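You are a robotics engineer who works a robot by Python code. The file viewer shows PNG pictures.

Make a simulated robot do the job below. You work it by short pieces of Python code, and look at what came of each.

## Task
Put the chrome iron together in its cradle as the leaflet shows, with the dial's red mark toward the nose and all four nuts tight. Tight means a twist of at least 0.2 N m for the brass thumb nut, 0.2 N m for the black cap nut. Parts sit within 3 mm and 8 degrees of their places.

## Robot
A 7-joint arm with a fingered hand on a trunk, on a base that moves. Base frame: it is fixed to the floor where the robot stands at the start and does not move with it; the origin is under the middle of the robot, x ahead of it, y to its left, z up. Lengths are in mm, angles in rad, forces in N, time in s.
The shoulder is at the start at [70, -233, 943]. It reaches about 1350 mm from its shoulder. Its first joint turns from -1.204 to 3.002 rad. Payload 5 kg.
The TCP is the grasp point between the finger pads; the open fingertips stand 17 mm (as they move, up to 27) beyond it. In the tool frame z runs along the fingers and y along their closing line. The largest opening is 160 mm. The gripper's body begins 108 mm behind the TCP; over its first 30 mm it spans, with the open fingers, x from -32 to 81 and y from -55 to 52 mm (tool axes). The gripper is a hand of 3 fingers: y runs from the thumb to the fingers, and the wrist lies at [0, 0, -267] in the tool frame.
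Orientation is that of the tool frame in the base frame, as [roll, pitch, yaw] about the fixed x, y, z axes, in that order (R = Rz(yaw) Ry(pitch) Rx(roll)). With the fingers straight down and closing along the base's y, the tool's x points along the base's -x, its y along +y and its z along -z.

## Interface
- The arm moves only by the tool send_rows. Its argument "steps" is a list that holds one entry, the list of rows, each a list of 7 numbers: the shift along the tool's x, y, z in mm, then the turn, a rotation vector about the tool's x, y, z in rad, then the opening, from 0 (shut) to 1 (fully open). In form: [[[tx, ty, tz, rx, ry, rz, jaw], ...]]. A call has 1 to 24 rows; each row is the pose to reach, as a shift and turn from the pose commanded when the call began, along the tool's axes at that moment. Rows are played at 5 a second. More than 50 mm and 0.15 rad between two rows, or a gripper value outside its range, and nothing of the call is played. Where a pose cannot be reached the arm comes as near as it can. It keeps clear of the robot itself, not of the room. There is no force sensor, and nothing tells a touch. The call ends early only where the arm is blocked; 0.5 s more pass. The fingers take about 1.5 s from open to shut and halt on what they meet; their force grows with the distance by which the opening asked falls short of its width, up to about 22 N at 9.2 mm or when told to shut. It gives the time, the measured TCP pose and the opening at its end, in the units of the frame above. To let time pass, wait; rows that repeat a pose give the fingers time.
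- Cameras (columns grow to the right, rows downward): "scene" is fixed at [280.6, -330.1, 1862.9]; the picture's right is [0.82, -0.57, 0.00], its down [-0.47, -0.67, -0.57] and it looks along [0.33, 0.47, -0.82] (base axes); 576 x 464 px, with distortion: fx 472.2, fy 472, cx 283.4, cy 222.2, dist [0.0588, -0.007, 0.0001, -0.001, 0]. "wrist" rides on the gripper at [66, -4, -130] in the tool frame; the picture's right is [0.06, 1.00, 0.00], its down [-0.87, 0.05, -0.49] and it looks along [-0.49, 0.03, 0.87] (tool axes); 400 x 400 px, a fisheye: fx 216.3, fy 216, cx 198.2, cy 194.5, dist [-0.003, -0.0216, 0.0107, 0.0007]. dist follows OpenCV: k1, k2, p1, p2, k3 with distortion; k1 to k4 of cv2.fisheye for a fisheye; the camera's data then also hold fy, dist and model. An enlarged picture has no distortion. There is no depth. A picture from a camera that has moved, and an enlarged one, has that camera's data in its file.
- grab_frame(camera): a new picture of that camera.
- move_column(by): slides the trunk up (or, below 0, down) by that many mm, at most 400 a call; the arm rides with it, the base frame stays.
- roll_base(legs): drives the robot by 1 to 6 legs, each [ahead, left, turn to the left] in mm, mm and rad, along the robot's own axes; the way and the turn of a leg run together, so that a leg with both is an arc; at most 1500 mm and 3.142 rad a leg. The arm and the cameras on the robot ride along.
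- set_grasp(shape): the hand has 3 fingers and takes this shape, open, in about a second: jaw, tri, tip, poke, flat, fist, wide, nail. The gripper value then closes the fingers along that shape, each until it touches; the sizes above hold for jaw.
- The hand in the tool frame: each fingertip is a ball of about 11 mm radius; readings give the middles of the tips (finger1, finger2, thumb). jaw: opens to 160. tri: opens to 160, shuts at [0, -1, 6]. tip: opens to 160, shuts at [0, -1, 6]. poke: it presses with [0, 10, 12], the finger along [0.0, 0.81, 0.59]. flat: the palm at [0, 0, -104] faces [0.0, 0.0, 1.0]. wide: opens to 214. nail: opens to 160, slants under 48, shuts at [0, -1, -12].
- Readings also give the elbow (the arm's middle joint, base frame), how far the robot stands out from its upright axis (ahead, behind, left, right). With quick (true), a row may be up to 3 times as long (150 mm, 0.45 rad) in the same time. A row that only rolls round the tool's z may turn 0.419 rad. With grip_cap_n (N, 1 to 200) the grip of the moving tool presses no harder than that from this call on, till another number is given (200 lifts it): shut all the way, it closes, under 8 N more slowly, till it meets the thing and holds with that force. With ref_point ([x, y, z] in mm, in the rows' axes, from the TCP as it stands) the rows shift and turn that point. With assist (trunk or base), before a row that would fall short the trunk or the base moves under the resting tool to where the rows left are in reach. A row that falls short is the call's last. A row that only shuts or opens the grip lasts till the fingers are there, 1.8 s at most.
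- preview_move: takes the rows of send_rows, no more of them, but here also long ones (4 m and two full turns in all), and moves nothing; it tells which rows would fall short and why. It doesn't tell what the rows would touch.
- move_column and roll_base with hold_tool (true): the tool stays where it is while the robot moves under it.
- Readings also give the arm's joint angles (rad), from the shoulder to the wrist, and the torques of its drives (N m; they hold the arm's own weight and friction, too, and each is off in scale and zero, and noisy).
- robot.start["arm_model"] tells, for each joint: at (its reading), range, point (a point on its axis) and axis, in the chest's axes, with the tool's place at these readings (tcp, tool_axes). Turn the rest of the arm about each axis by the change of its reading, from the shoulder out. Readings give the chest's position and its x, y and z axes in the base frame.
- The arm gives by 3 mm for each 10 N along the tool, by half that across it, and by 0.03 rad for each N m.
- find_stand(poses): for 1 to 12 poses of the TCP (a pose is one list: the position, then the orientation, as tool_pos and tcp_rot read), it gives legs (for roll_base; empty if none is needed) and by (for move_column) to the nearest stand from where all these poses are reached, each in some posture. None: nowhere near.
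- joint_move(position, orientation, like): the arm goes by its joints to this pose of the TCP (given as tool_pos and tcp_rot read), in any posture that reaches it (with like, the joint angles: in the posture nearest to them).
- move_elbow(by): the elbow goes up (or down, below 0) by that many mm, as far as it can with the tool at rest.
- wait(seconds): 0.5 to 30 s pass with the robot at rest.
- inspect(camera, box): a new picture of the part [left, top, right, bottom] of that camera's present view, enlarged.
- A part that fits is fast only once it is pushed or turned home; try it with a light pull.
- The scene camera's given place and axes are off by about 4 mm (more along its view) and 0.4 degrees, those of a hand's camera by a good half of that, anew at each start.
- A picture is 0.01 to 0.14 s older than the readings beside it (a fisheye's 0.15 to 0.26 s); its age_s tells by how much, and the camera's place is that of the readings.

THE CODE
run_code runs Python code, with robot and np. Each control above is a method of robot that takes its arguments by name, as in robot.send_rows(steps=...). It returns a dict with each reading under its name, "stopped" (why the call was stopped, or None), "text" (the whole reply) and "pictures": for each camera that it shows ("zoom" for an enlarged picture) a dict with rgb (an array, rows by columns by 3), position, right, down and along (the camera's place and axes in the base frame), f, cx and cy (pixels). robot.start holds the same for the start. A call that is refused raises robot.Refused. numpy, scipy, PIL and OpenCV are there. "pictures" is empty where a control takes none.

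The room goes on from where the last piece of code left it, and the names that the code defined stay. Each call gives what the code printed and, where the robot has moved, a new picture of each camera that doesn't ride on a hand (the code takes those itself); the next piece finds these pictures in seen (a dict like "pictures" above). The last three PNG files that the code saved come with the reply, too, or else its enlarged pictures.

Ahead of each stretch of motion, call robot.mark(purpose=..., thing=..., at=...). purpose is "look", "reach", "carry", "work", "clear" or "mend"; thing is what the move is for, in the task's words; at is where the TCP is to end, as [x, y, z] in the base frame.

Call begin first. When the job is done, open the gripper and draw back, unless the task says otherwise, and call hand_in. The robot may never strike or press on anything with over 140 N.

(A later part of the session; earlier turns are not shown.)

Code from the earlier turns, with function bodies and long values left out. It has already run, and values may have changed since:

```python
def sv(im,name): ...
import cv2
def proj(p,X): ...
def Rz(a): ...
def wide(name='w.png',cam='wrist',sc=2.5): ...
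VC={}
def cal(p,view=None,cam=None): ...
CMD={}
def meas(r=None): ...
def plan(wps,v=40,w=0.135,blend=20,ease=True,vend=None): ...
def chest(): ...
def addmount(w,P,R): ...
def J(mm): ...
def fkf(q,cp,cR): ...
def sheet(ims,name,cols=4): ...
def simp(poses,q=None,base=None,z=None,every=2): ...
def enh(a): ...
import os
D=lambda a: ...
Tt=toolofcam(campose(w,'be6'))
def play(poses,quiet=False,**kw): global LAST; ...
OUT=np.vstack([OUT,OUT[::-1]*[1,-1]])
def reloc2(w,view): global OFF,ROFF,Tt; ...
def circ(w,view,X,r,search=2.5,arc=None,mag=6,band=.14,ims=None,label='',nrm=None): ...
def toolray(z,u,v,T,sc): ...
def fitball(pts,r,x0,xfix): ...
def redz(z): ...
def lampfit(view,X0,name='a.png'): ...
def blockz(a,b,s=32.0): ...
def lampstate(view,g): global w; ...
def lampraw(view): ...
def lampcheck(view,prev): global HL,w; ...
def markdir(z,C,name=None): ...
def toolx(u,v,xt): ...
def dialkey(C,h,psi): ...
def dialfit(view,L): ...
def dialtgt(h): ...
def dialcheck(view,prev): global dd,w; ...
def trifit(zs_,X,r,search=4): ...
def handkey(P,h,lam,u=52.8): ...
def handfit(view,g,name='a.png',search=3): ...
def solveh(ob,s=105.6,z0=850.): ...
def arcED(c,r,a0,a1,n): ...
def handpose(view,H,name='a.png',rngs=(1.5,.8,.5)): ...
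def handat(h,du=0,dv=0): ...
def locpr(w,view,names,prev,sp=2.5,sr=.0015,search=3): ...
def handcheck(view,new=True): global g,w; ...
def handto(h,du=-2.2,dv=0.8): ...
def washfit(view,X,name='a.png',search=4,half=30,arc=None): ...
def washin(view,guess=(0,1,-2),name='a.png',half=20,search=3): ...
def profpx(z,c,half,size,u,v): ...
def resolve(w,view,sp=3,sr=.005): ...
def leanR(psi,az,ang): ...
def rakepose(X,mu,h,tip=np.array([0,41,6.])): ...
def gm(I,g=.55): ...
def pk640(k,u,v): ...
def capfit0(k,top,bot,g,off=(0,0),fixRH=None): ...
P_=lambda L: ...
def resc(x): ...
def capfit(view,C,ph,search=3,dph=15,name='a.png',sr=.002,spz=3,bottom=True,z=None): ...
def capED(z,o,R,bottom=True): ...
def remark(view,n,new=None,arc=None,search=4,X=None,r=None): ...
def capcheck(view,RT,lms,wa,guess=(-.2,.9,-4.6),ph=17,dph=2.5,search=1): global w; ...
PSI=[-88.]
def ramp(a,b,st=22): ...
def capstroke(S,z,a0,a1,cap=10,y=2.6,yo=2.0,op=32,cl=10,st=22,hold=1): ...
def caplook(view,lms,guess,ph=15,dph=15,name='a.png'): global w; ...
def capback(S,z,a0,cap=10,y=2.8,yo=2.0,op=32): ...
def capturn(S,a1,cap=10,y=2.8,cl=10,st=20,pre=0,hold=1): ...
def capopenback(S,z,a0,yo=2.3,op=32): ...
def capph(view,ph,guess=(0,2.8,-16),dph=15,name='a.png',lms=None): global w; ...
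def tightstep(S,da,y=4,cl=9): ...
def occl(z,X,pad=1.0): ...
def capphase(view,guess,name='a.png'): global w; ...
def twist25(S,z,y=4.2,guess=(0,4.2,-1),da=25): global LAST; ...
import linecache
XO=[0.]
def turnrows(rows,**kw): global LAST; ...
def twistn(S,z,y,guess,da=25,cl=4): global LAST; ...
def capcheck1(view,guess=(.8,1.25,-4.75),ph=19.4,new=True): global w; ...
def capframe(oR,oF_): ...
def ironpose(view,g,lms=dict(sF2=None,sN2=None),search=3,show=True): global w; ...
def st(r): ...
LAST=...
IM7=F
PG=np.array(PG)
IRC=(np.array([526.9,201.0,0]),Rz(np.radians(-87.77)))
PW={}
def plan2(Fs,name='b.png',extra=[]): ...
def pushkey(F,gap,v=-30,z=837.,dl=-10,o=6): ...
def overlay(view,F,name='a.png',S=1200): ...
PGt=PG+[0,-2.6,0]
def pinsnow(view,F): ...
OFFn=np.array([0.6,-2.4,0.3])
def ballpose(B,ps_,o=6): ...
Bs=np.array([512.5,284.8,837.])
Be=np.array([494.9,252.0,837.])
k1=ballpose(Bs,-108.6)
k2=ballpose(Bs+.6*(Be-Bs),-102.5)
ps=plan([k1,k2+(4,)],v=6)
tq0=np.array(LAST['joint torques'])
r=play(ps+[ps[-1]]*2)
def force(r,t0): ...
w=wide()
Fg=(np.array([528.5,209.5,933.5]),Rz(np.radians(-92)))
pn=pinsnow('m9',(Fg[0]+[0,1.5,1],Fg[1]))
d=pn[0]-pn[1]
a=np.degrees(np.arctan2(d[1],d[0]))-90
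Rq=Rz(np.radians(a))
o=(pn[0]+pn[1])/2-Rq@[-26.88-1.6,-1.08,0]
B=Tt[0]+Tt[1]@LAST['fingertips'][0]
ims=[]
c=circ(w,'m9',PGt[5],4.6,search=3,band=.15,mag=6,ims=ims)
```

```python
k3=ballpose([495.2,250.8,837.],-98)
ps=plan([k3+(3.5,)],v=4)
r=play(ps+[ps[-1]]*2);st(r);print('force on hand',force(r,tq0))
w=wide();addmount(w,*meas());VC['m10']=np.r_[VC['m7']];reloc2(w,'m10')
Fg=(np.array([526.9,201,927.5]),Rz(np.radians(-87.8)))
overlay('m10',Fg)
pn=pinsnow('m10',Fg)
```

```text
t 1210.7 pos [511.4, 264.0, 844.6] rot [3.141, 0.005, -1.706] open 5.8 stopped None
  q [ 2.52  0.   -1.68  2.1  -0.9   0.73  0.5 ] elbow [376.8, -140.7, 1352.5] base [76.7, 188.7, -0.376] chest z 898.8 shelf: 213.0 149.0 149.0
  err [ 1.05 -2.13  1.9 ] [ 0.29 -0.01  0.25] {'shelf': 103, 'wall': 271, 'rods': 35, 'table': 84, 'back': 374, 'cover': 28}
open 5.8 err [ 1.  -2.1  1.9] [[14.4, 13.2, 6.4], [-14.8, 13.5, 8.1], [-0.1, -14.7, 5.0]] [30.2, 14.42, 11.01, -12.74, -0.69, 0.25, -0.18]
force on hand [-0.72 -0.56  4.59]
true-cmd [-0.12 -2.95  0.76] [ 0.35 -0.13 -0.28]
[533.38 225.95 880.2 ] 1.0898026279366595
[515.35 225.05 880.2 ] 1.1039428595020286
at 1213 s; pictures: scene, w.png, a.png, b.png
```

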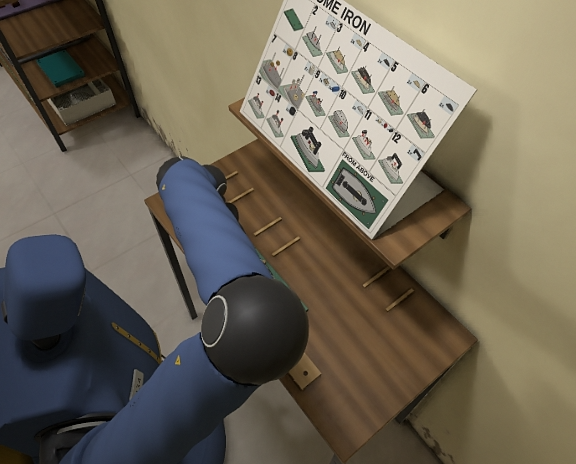

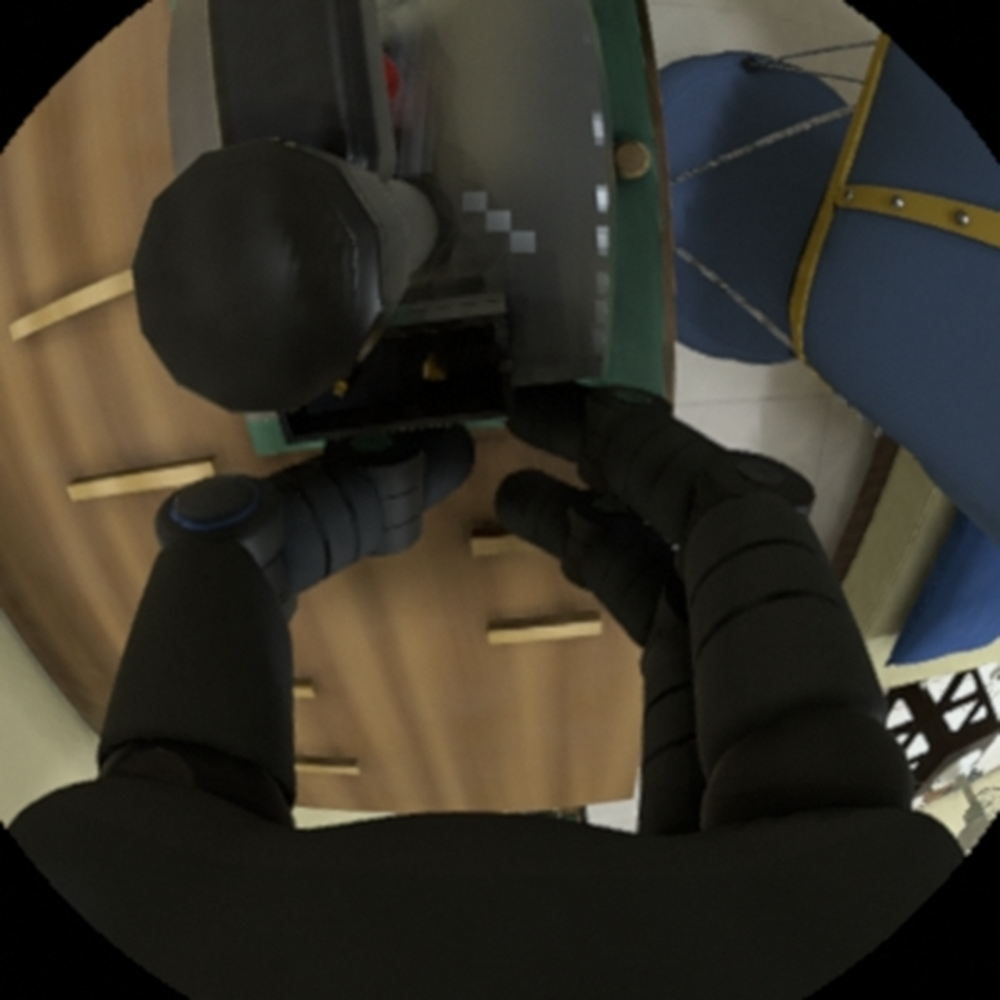

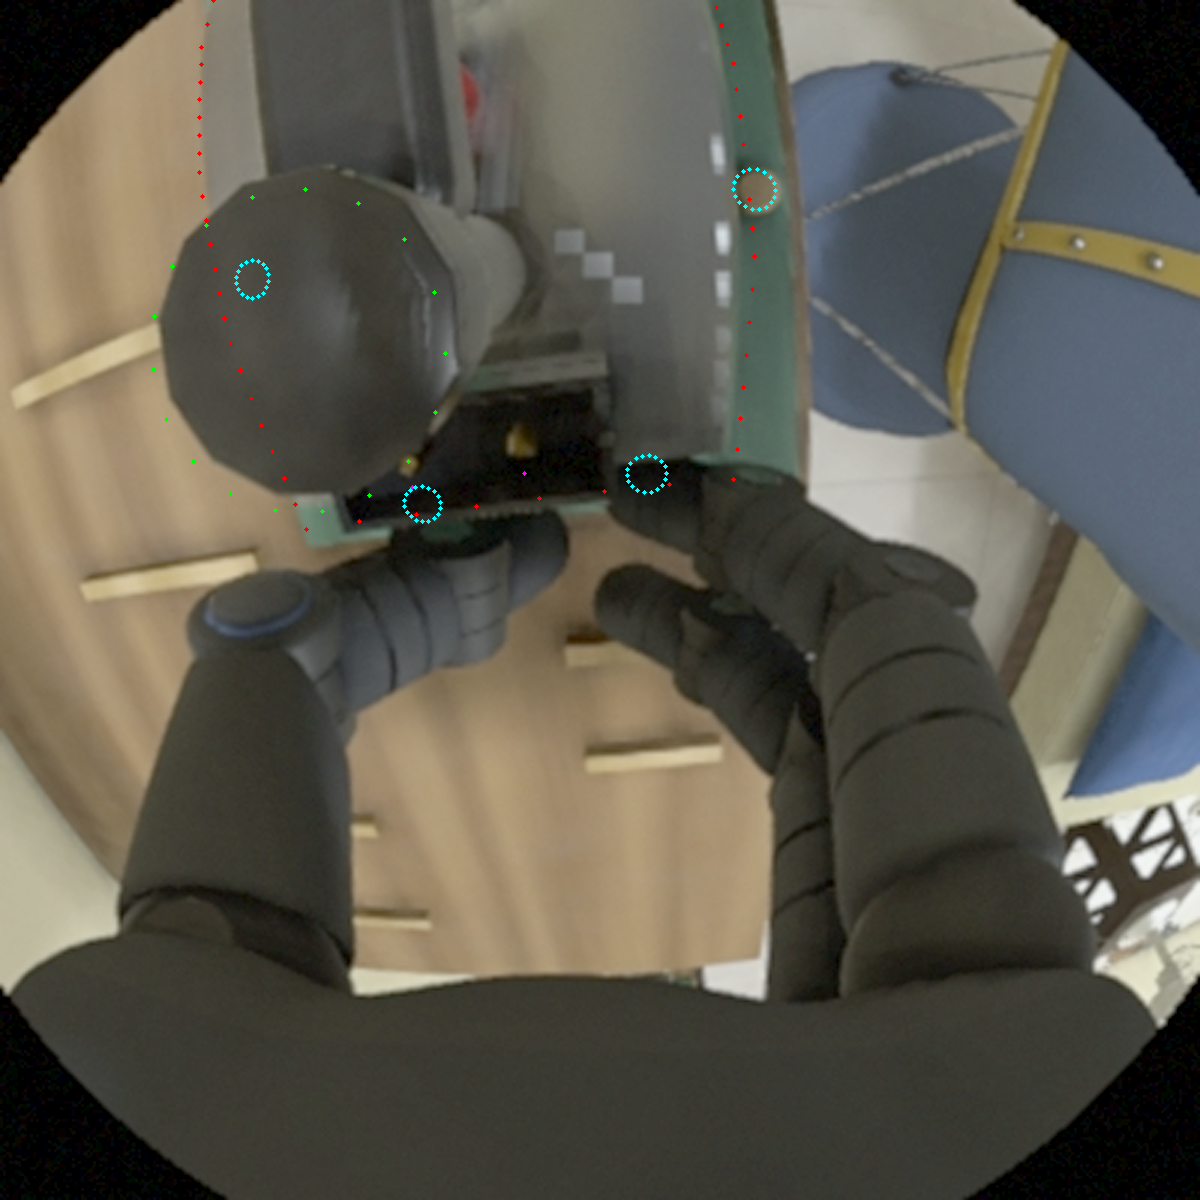

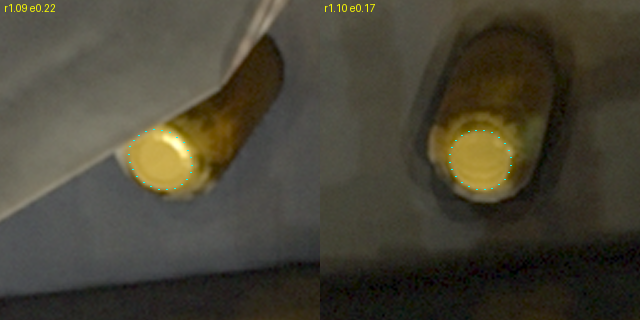

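```python
R0=CMD['R'];p0=CMD['p'].copy();R1_=D(-80)
Sg=np.array([526.6,198.0])-np.array([0.8,-3.0])
ph=np.r_[Sg,948]-R1_@[0,2.3,0]
robot.mark(purpose='reach',thing='rear black cap nut',at=[float(ph[0]),float(ph[1]),926.])
ps=plan([(p0+[1,7,6],R0,J(6),12),(p0+[3,6,75],D(-94),J(12)),(np.r_[p0[:2]*.7+ph[:2]*.3,950],D(-88),J(30)),(ph,R1_,J(36),16)],v=28)
simp(ps,None,None,None,0)
for p_,R_,j_ in ps: print((IRC[1].T@(p_+[0.5,-2.5,0]-np.array([526.6,197.5,927.5]))).round(0),round(j_*160))
r=play(ps+[ps[-1]]*2);st(r)
F,out=ironpose('m11',(np.array([526.6,198.5,927.5]),Rz(np.radians(-87.5))),search=4)
overlay('m11',F,'w.png')
```

```text
worst {'shelf': 90, 'wall': 259, 'rods': 36, 'table': 85, 'back': 347, 'cover': 29, 'm': 24}
[-71. -12. -81.] 6
[-73. -11. -60.] 8
[-73. -11. -33.] 10
[-70. -10.  -8.] 13
[-54.  -9.  14.] 25
[-39.  -7.  22.] 31
[-24.  -3.  21.] 33
[-9.  0. 21.] 35
[-1.  2. 20.] 36
t 1214.9 pos [529.3, 199.6, 951.1] rot [-3.14, 0.01, -1.391] open 34.4 stopped None
  q [ 2.66  0.14 -1.75  2.03 -0.92  0.93 -0.  ] elbow [286.0, -184.3, 1394.2] base [76.7, 188.7, -0.376] chest z 900.1 shelf: 248.0 155.0 134.0
  err [ 1.23 -1.8   3.1 ] [0.58 0.01 0.3 ] {'shelf': 89, 'wall': 256, 'rods': 87, 'table': 190, 'back': 345, 'cover': 134}
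open 34.4 err [ 1.2 -1.8  3.1] [[15.0, 28.1, 6.6], [-14.8, 28.0, 7.4], [-0.3, -30.4, 4.9]] [28.1, 10.02, 10.64, -14.98, 0.06, -0.03, -0.18]
loc ['sF2', 'sN2'] res [0.3 0.3] corr [-1.97 -2.67 -0.13] [-0.1  -0.12 -0.78] sd [1.75 1.12 1.15]
true-cmd [ 0.1  -3.63  0.79] [ 0.55  0.01 -0.36]
edges 33 inl 29 circ [] sd [0.09 0.37 0.49] [1.06 0.56 0.88]
cap top [526.95 199.45 928.01] in tool [-1.66  0.94 20.79] bottom [526.83 199.35 912.09] phase 10.9 tilt [0.42 0.35]
edges 41 inl 41 circ [] sd [0.04 0.12 0.29] [0.4  0.36 0.62]
cap top [531.27  94.42 928.11] in tool [102.61  14.27  19.68] bottom [531.26  94.35 912.19] phase 20.7 tilt [0.04 0.23]
iron: rear [526.95 199.45 928.01] front [531.27  94.42 928.11] dist 105.12 az -87.65 phases 8.5 18.3 TCP in iron [ 1.74  1.14 20.78]
at 1215 s; pictures: scene, a.png, b.png, w.png
```

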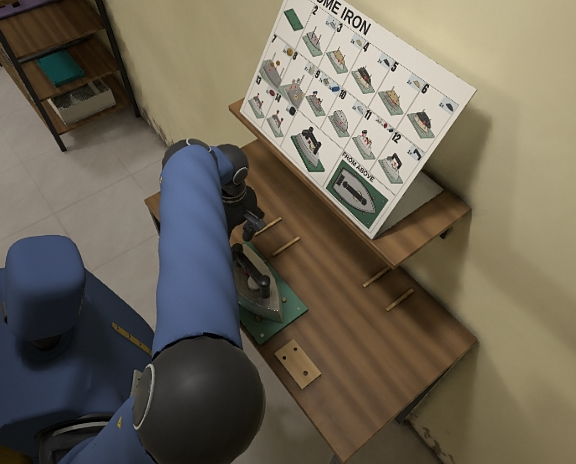

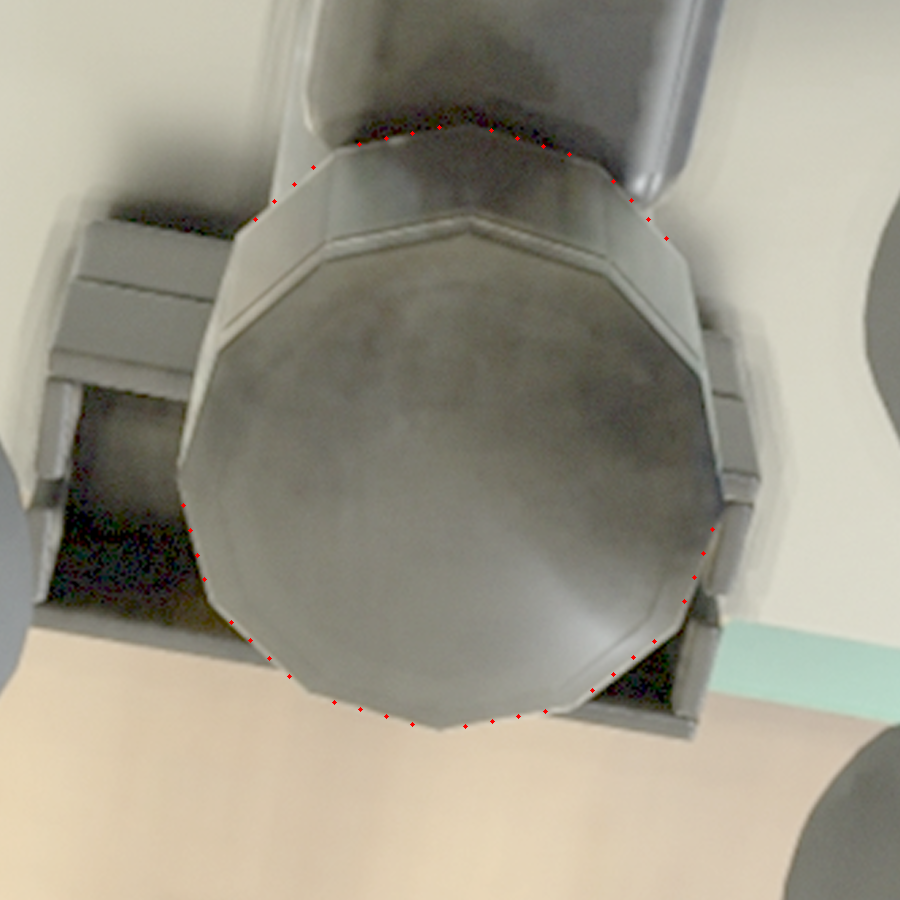

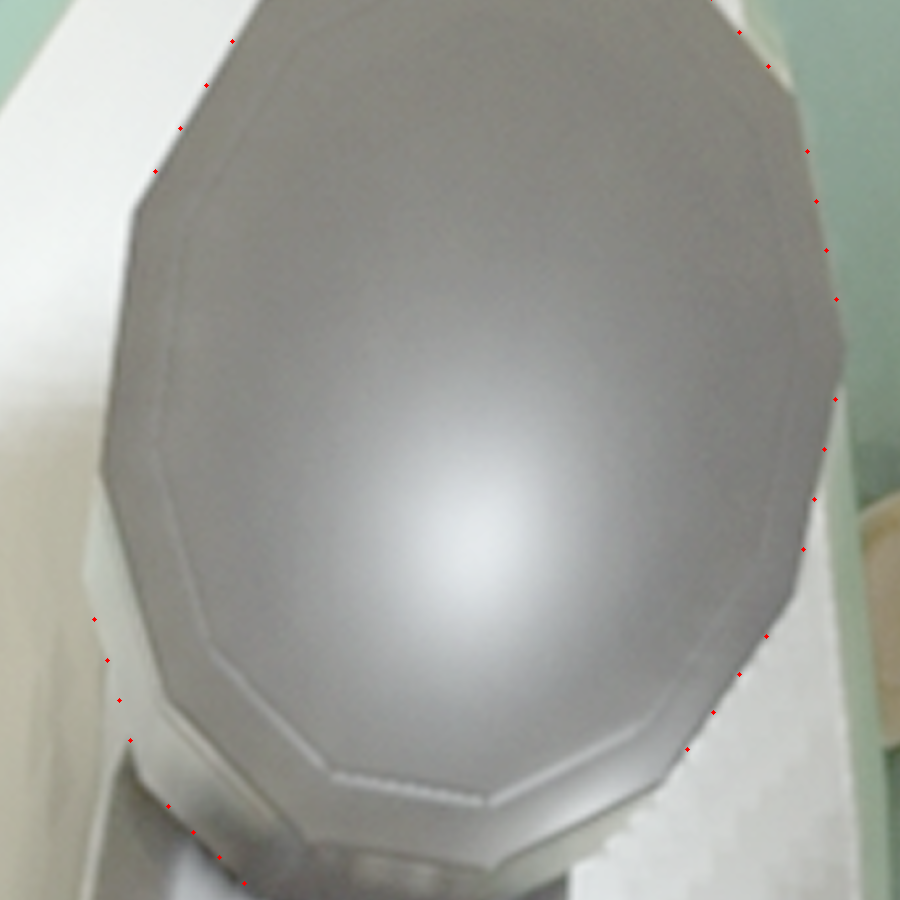

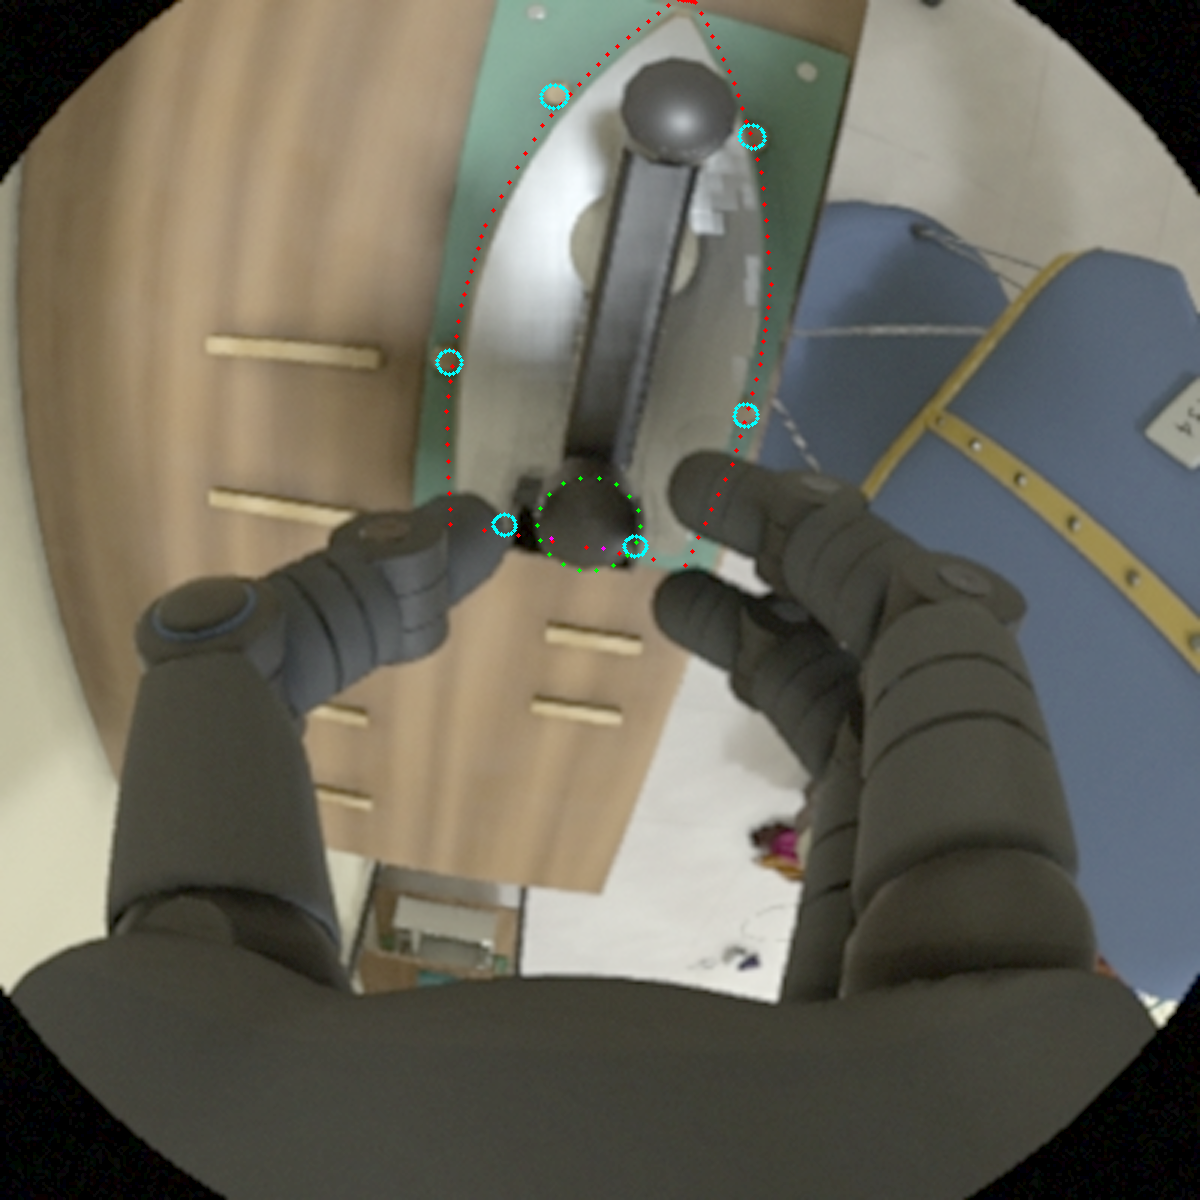

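```python
IM11=F;PSI[0]=-80;XO[0]=0.4;S1=np.array([526.1,202.6])
robot.mark(purpose='reach',thing='rear black cap nut',at=[527.,200.,926.])
turnrows([(S1,z_,-80,2.3,o) for z_,o in ((944,36),(937,36),(931,36),(927,36),(925.6,36),(925.6,36),(925.6,36))])
F,out=ironpose('m12',IM11,search=2,show=False)
os.remove('w.png')
```

```text
t 1216.4 psi -80 err [ 0.7  -1.49  1.7 ] [0.58 0.01 0.3 ] open 34.4 q7 0.021 tq [28.65, 10.96, 10.73, -15.32, 0.13, -0.07, -0.13] [[15.0, 28.1, 6.6], [-14.8, 28.0, 7.4], [-0.3, -30.4, 4.9]]
loc ['sN2'] res [0.] corr [-1.48 -0.31  0.51] [-0.02  0.06 -0.02] sd [1.55 2.33 2.11]
true-cmd [-0.49 -2.    2.06] [0.48 0.07 0.28]
edges 44 inl 40 circ [] sd [0.1  0.26 0.3 ] [0.82 0.54 0.82]
cap top [525.58 200.63 928.75] in tool [ 0.35  2.33 -1.1 ] bottom [525.42 200.69 912.83] phase 9.8 tilt [ 0.57 -0.22]
edges 40 inl 39 circ [] sd [0.04 0.13 0.24] [0.46 0.41 0.65]
cap top [531.05  95.85 929.4 ] in tool [104.41  15.63  -2.62] bottom [530.98  95.86 913.48] phase 20.7 tilt [ 0.23 -0.01]
iron: rear [525.58 200.63 928.75] front [531.05  95.85 929.4 ] dist 104.92 az -87.01 phases 6.8 17.7 TCP in iron [-0.65  2.26 -1.09]
at 1216 s; pictures: scene, 3542_zoom.png, 3543_zoom.png, 3544_zoom.png
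```

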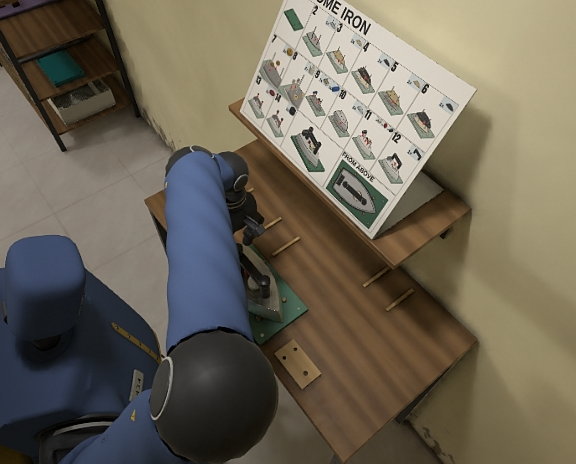

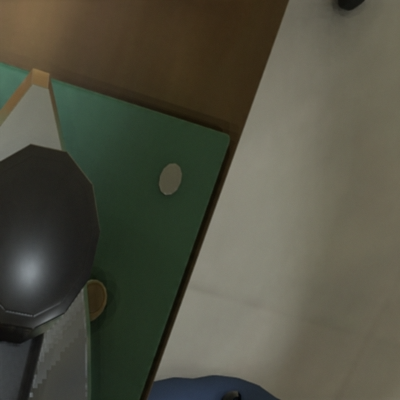

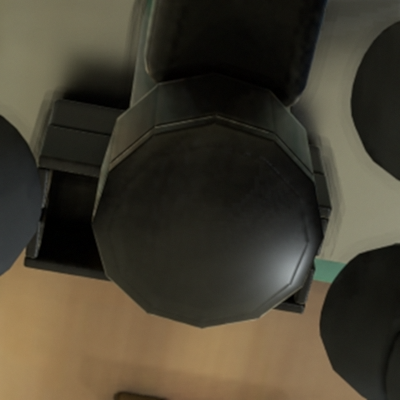

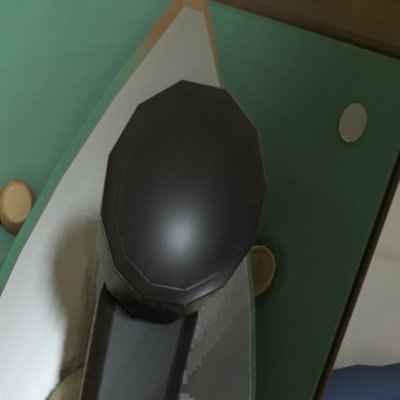

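```python
robot.mark(purpose='work',thing='rear black cap nut',at=[527.,200.,926.])
r=turnrows([(S1,925.4,-80,2.8,25),(S1,925.2,-80,3.3,17),(S1,925.,-80,3.5,9),(S1,925.,-80,3.5,9)],grip_cap_n=200)
ims=[];ph,I=capphase('t',(0.4,3.5,-1.5));ims.append(I);sv(I,'a.png')
```

```text
t 1218.5 psi -80 err [ 2.32 -2.    0.1 ] [0.58 0.01 0.19] open 14.4 q7 0.021 tq [29.07, 11.62, 11.42, -14.01, 0.15, 0.65, -0.12] [[14.7, 10.7, 4.0], [-14.6, 12.7, 3.6], [-0.7, -14.8, 1.4]]
true-cmd [ 1.68 -1.72 -0.29] [0.6  0.15 0.23]
psi -79.8 phase 20.0 in hand 9.8 score 3.07 min 2.73 tool [-1.26  4.83 -1.48]
at 1219 s; pictures: scene, a.png
```

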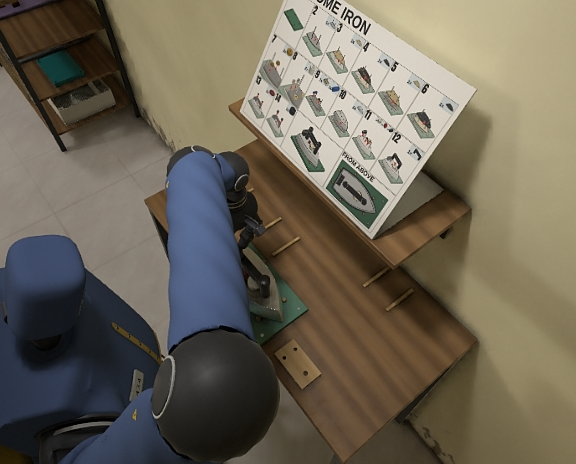

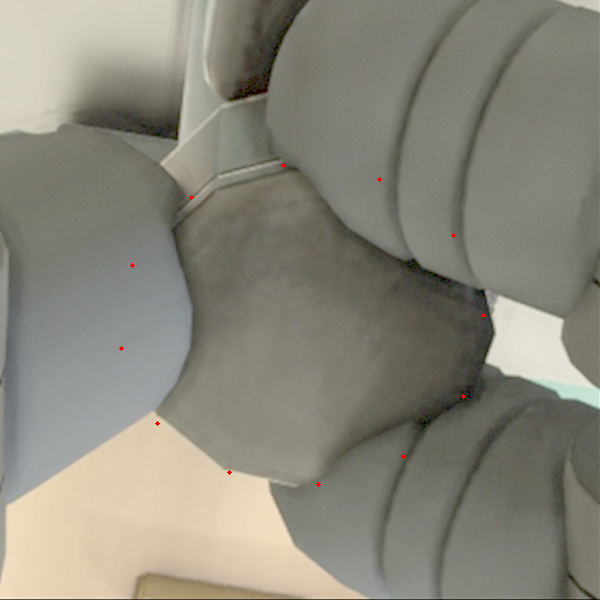

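```python
ims=[]
ph,t0=twistn(S1,924.9,3.3,(0,4.5,-1.5),da=25,cl=9)
print(LAST['fingertips'],LAST['joint torques']);sv(ims[-1],'a.png')
```

```text
t 1221.9 psi -105 err [-0.19 -3.03  1.6 ] [0.66 0.04 0.09] open 11.4 q7 0.443 tq [28.68, 8.18, 12.54, -14.61, 1.41, -0.36, -0.27] [[14.9, 10.2, 5.7], [-14.5, 20.2, 7.0], [-0.5, -16.5, 3.7]]
   at rest -0.18 [ 0.41 -0.01  0.44]
true-cmd [ 1.5  -2.    0.65] [ 0.29 -0.08  0.33]
psi -104.7 phase 3.0 in hand 17.7 score 2.49 min 2.39 tool [-1.95  3.36 -1.49]
[[15.0, 10.5, 5.1], [-14.9, 16.9, 6.8], [-0.5, -16.5, 3.7]] [27.88, 8.52, 12.49, -13.46, 0.88, 0.13, -0.18]
at 1223 s; pictures: scene, a.png
```

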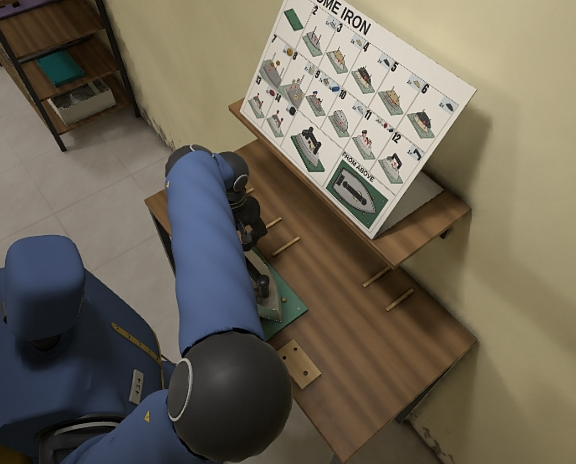

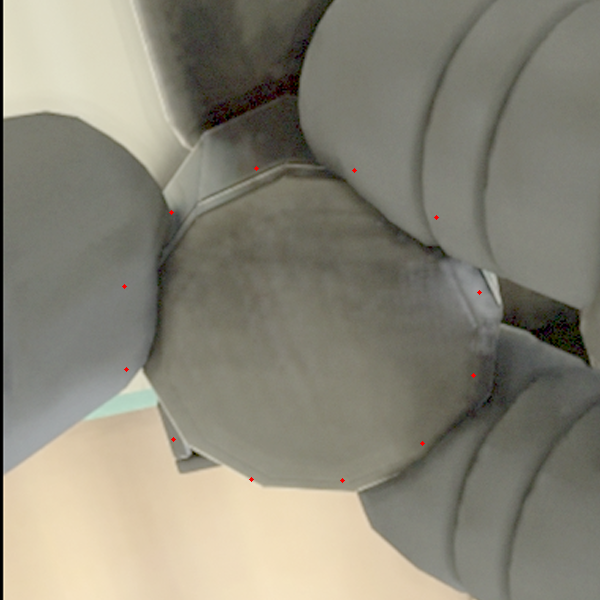

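```python
r=turnrows([(S1,924.9,-105,3.6,5)],grip_cap_n=200)
ph,t0=twistn(S1,924.8,3.8,(-1,4.5,-1.5),da=25,cl=5)
print(LAST['opening'],LAST['fingertips'],LAST['joint torques']);sv(ims[-1],'a.png')
```

```text
t 1225.9 psi -105 err [ 1.42 -1.85  1.4 ] [ 0.41 -0.01  0.44] open 10.3 q7 0.438 tq [26.3, 6.74, 11.48, -12.6, 1.15, -0.22, -0.08] [[14.8, 9.3, 4.5], [-14.9, 16.9, 6.8], [-0.3, -14.4, 4.4]]
t 1226.7 psi -130 err [ 1.83 -2.66  1.5 ] [ 0.43 -0.47  0.34] open 8.1 q7 0.859 tq [28.74, 8.2, 13.06, -14.86, 1.64, 0.04, -0.06] [[14.2, 7.5, 3.7], [-14.9, 16.9, 6.8], [0.0, -13.8, 3.8]]
   at rest -0.16 [ 0.34 -0.4   0.34]
true-cmd [ 1.54 -2.54  0.6 ] [ 0.34 -0.4   0.3 ]
psi -129.7 phase 22.0 in hand 1.7 score 3.74 min 3.18 tool [-2.23  5.52 -1.49]
7.2 [[14.8, 9.4, 4.5], [-14.9, 16.9, 6.8], [-0.3, -14.9, 4.0]] [28.9, 7.4, 12.35, -15.29, 1.38, -0.55, -0.16]
at 1228 s; pictures: scene, a.png
```

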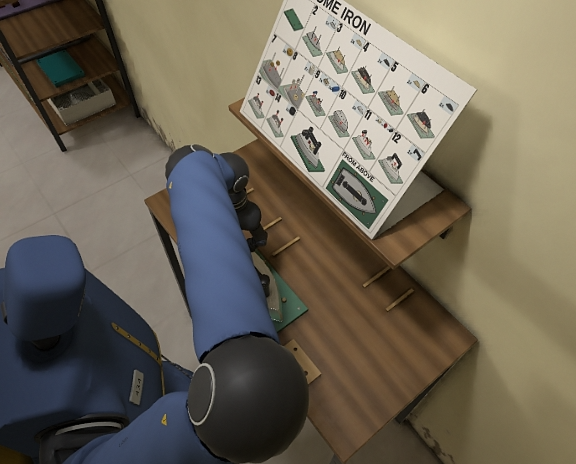

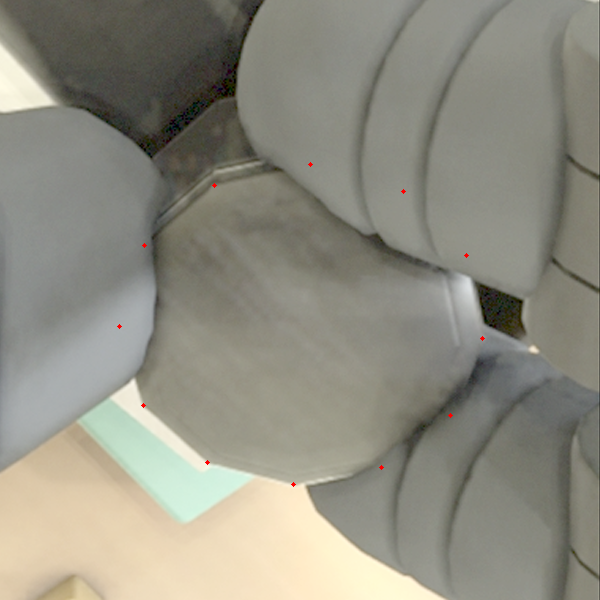

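```python
ks_=[k for k in linecache.cache if re.search(r'code\d+',k)] if 're' in globals() else None
import re
ks_=sorted([k for k in linecache.cache if re.search(r'code\d+',k)],key=lambda k:int(re.search(r'code(\d+)',k).group(1)))
print(len(ks_),ks_[-3:])
sel=[k for k in ks_ if any(s in ''.join(linecache.cache[k][2]) for s in ('twistn(','twist25(','tightstep(','capopenback('))]
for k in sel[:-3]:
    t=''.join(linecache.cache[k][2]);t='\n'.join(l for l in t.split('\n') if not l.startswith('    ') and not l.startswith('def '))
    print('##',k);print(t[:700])
```

```text
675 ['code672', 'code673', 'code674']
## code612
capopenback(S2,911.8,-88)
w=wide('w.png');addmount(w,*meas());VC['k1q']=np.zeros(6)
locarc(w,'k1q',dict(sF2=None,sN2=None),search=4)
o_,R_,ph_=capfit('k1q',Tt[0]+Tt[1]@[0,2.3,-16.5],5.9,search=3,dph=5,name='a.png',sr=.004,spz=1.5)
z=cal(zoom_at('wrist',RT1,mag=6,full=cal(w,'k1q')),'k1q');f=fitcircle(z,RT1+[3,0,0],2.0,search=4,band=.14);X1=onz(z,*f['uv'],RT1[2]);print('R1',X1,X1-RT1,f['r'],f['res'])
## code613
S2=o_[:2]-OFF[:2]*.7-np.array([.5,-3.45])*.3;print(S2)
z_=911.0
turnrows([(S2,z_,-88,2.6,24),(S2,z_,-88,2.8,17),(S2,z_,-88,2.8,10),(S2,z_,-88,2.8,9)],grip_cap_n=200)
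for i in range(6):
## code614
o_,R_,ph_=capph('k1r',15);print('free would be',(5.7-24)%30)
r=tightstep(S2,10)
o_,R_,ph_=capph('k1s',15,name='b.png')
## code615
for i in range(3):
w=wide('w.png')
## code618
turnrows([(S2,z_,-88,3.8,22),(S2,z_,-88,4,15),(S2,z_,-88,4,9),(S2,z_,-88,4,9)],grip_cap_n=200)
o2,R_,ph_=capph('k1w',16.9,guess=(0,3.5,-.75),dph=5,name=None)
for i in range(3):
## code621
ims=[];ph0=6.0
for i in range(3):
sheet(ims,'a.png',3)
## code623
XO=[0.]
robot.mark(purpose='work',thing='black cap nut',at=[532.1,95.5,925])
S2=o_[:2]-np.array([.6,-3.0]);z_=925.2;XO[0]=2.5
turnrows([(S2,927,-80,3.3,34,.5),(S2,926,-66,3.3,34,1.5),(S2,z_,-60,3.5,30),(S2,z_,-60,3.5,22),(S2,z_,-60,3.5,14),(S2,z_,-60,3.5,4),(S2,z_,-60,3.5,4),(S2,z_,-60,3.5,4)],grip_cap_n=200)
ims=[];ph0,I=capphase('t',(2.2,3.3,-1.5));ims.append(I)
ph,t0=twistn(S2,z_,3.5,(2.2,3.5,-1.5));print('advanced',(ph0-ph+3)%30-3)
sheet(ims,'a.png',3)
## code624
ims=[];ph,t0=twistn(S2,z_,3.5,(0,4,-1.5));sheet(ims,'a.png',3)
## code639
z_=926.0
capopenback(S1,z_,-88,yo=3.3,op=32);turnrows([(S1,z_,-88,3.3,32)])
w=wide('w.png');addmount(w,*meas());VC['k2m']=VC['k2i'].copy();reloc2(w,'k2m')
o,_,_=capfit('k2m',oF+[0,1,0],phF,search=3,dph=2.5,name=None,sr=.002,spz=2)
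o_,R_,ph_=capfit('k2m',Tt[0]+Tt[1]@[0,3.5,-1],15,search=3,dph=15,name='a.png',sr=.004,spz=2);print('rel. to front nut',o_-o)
at 1228 s; pictures: none, as the robot has not moved
```

```python
a0=PSI[0]
r=turnrows([(S1,924.9,a0,3.8,11),(S1,925.2,a0,3.6,17),(S1,925.6,a0,3.2,24),(S1,926.4,a0,2.8,32),(S1,927,a0,2.6,34)],grip_cap_n=200)
ft=np.array(r['fingertips']);assert ft[0,1]>24 and ft[1,1]>24 and ft[2,1]<-25
A=list(ramp(a0,-68,18))
turnrows([(S1,927.5,a,2.6,34,.4+1.6*(i+1)/len(A)) for i,a in enumerate(A)]+[(S1,925.4,-68,2.8,33,2.)]*3)
w=wide();addmount(w,*meas());VC['m13']=VC['m11'].copy();reloc2(w,'m13')
oF_,_,pF=capfit('m13',IM11[0]+IM11[1]@[105.3,0,0],20.7,search=3,dph=2.5,name=None,sr=.002,spz=2)
o_,R_,ph_=capfit('m13',Tt[0]+Tt[1]@[2,2.8,-1.2],15,search=3,dph=15,name='a.png',sr=.004,spz=2)
az=np.degrees(np.arctan2(*(oF_-o_)[1::-1]));print('az',az,'rel phases',(ph_-az)%30,(pF-az)%30)
```

```text
t 1232.0 psi -130 err [ 1.55 -1.14  1.4 ] [0.26 0.05 0.23] open 33.0 q7 0.853 tq [30.38, 10.1, 11.49, -14.54, -0.04, 0.06, -0.21] [[15.2, 28.5, 6.6], [-15.9, 26.7, 6.8], [-0.1, -28.9, 3.6]]
t 1233.9 psi -68 err [ 0.25 -1.3  -0.6 ] [0.25 0.14 0.05] open 32.8 q7 -0.168 tq [27.1, 11.82, 10.83, -14.89, 0.09, -0.12, -0.16] [[15.2, 27.5, 6.7], [-15.9, 26.7, 6.8], [-0.1, -28.9, 3.6]]
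true-cmd [-0.39 -4.28  0.04] [ 0.2   0.1  -0.75]
edges 39 inl 39 circ [] sd [0.04 0.08 0.18] [0.11 0.11 0.66]
cap top [531.2   94.29 928.03] in tool [100.98  35.36  -2.98] bottom [531.2   94.29 912.11] phase 26.4 tilt [ 0.02 -0.01]
edges 42 inl 42 circ [] sd [0.06 0.1  0.2 ] [0.22 0.21 0.78]
cap top [527.56 199.28 928.1 ] in tool [ 1.81  0.7  -2.66] bottom [527.56 199.29 912.18] phase 19.2 tilt [-0.   -0.02]
az -88.01431095601129 rel phases 17.213699034104394 24.42615031857659
at 1234 s; pictures: scene, w.png, a.png
```

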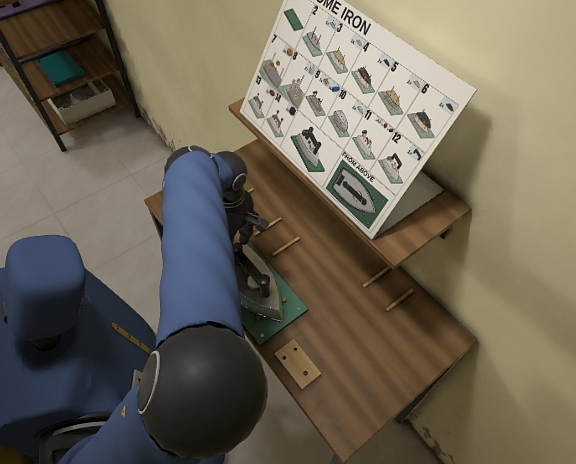

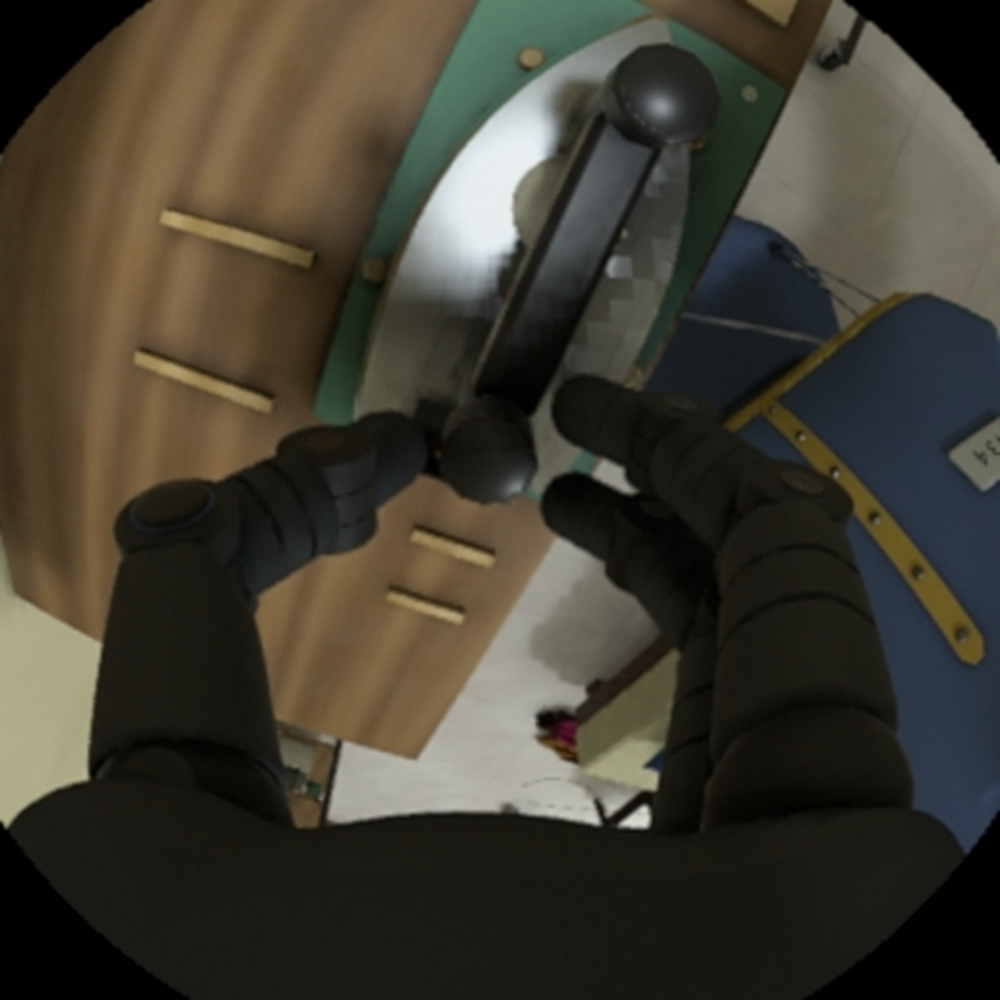

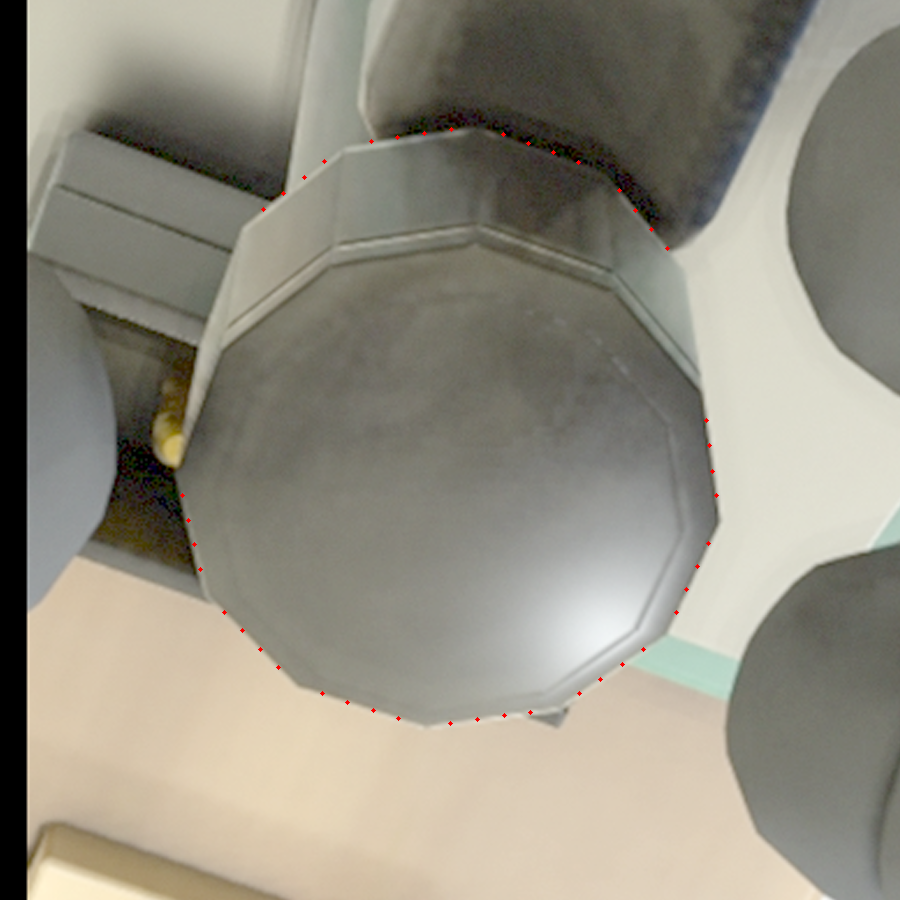

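```python
oF_,_,pF=capfit('m13',oF_,20.7,search=1.5,dph=15,name='a.png',sr=.002,spz=2)
z=robot.inspect(camera='wrist',box=[232,8,298,74])['pictures']['zoom'];sv(cv2.resize(gm(enh(z['rgb']),.7),(900,900),interpolation=cv2.INTER_CUBIC),'b.png')
```

```text
edges 40 inl 38 circ [] sd [0.04 0.08 0.18] [0.11 0.11 0.65]
cap top [531.19  94.29 928.03] in tool [100.98  35.37  -2.97] bottom [531.18  94.29 912.11] phase 26.5 tilt [ 0.04 -0.02]
at 1234 s; pictures: a.png, b.png
```

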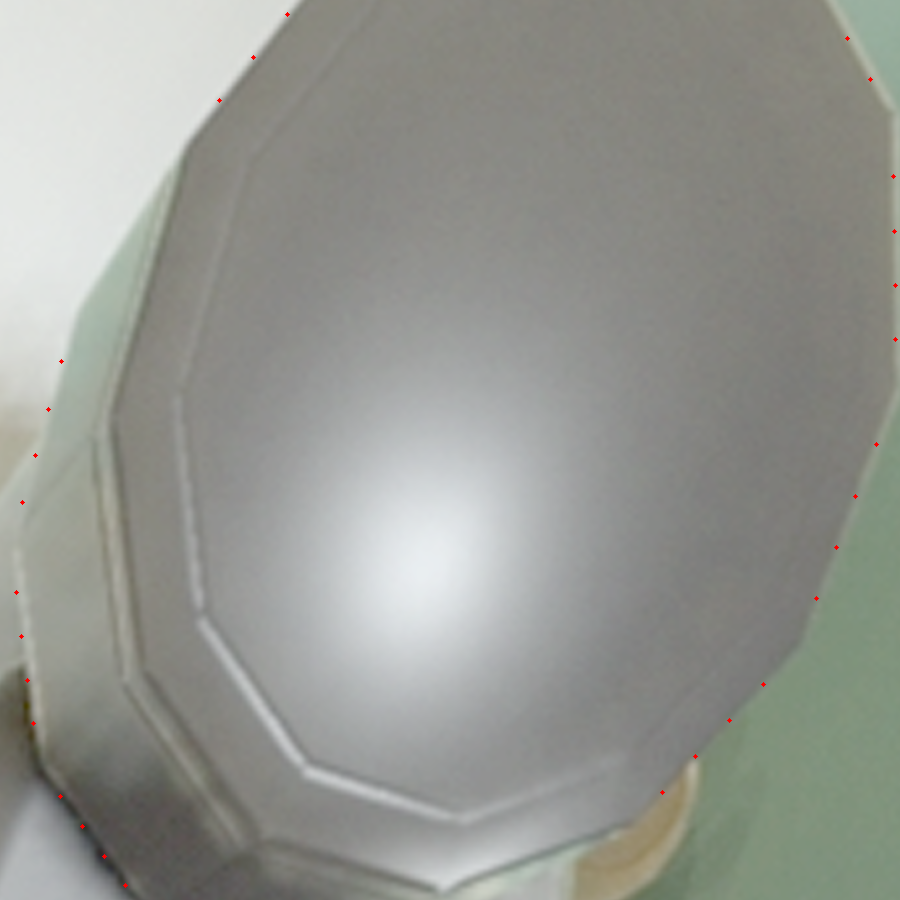

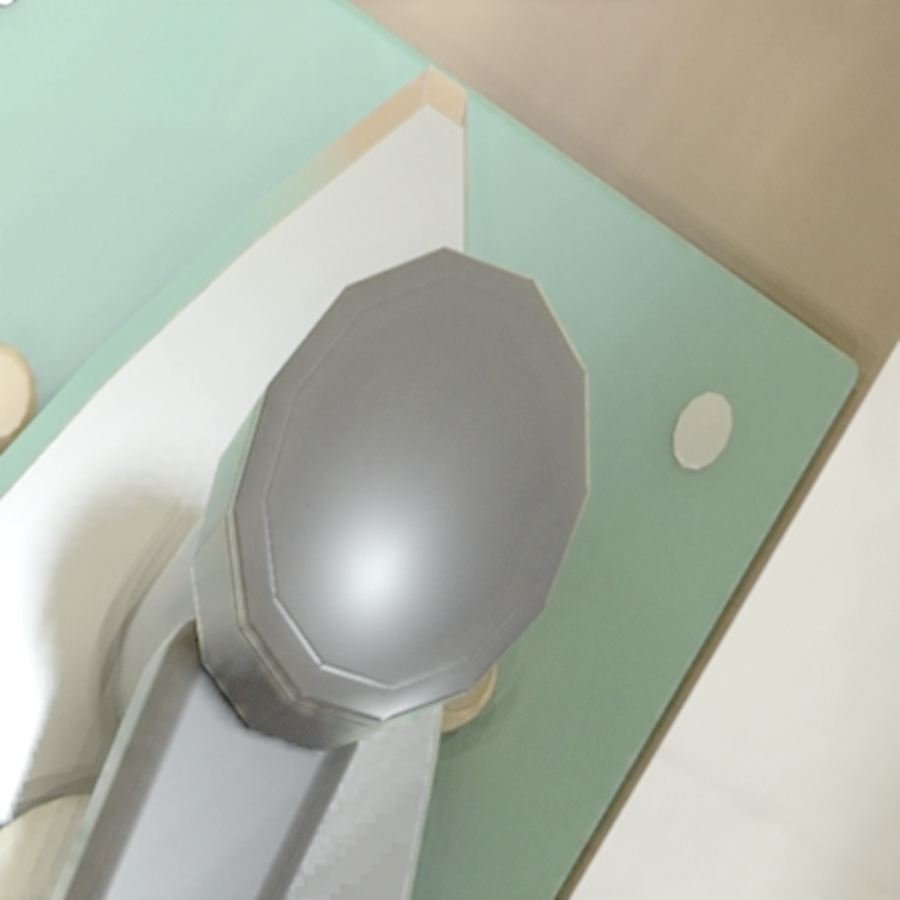

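```python
S1=np.array([527.5,202.9]);z_=925.4;XO[0]=2.2
turnrows([(S1,z_,-68,3.3,27),(S1,z_,-68,3.5,20),(S1,z_,-68,3.5,12),(S1,z_,-68,3.5,4),(S1,z_,-68,3.5,4)],grip_cap_n=200)
ims=[];ph0,I=capphase('t',(2,3.5,-2));ims.append(I)
ph,t0=twistn(S1,z_,3.5,(1,4,-2));print(LAST['opening'],LAST['fingertips'],LAST['joint torques'])
sheet(ims,'a.png',2)
```

```text
t 1236.0 psi -68 err [0.98 0.45 2.7 ] [ 0.32 -0.03 -0.07] open 15.0 q7 -0.173 tq [27.11, 10.05, 8.8, -10.73, -0.65, 1.01, -0.24] [[14.9, 18.6, 5.4], [-15.2, 2.3, 0.0], [0.0, -12.2, 0.3]]
true-cmd [2.48 0.58 3.36] [ 0.31 -0.11 -0.04]
psi -68.0 phase 16.0 in hand 24.0 score 2.39 min 2.23 tool [ 1.96  5.21 -2.01]
t 1236.8 psi -93 err [ 3.09 -2.61  3.5 ] [ 0.16 -0.33  0.07] open 8.6 q7 0.232 tq [25.85, 6.88, 12.41, -10.75, 1.46, 1.66, -0.23] [[15.3, 17.0, 6.9], [-15.7, -4.2, -1.9], [0.0, -11.6, 1.4]]
   at rest -0.31 [ 0.28 -0.22  0.07]
true-cmd [ 2.62 -1.49  3.61] [ 0.27 -0.29  0.21]
psi -92.8 phase 18.0 in hand 20.8 score 2.68 min 2.55 tool [ 2.08  5.55 -2.01]
7.2 [[15.3, 17.0, 6.9], [-15.7, -4.2, -1.9], [-0.2, -12.1, 2.4]] [26.65, 7.37, 11.36, -10.4, 1.03, 0.88, -0.31]
at 1238 s; pictures: scene, a.png
```

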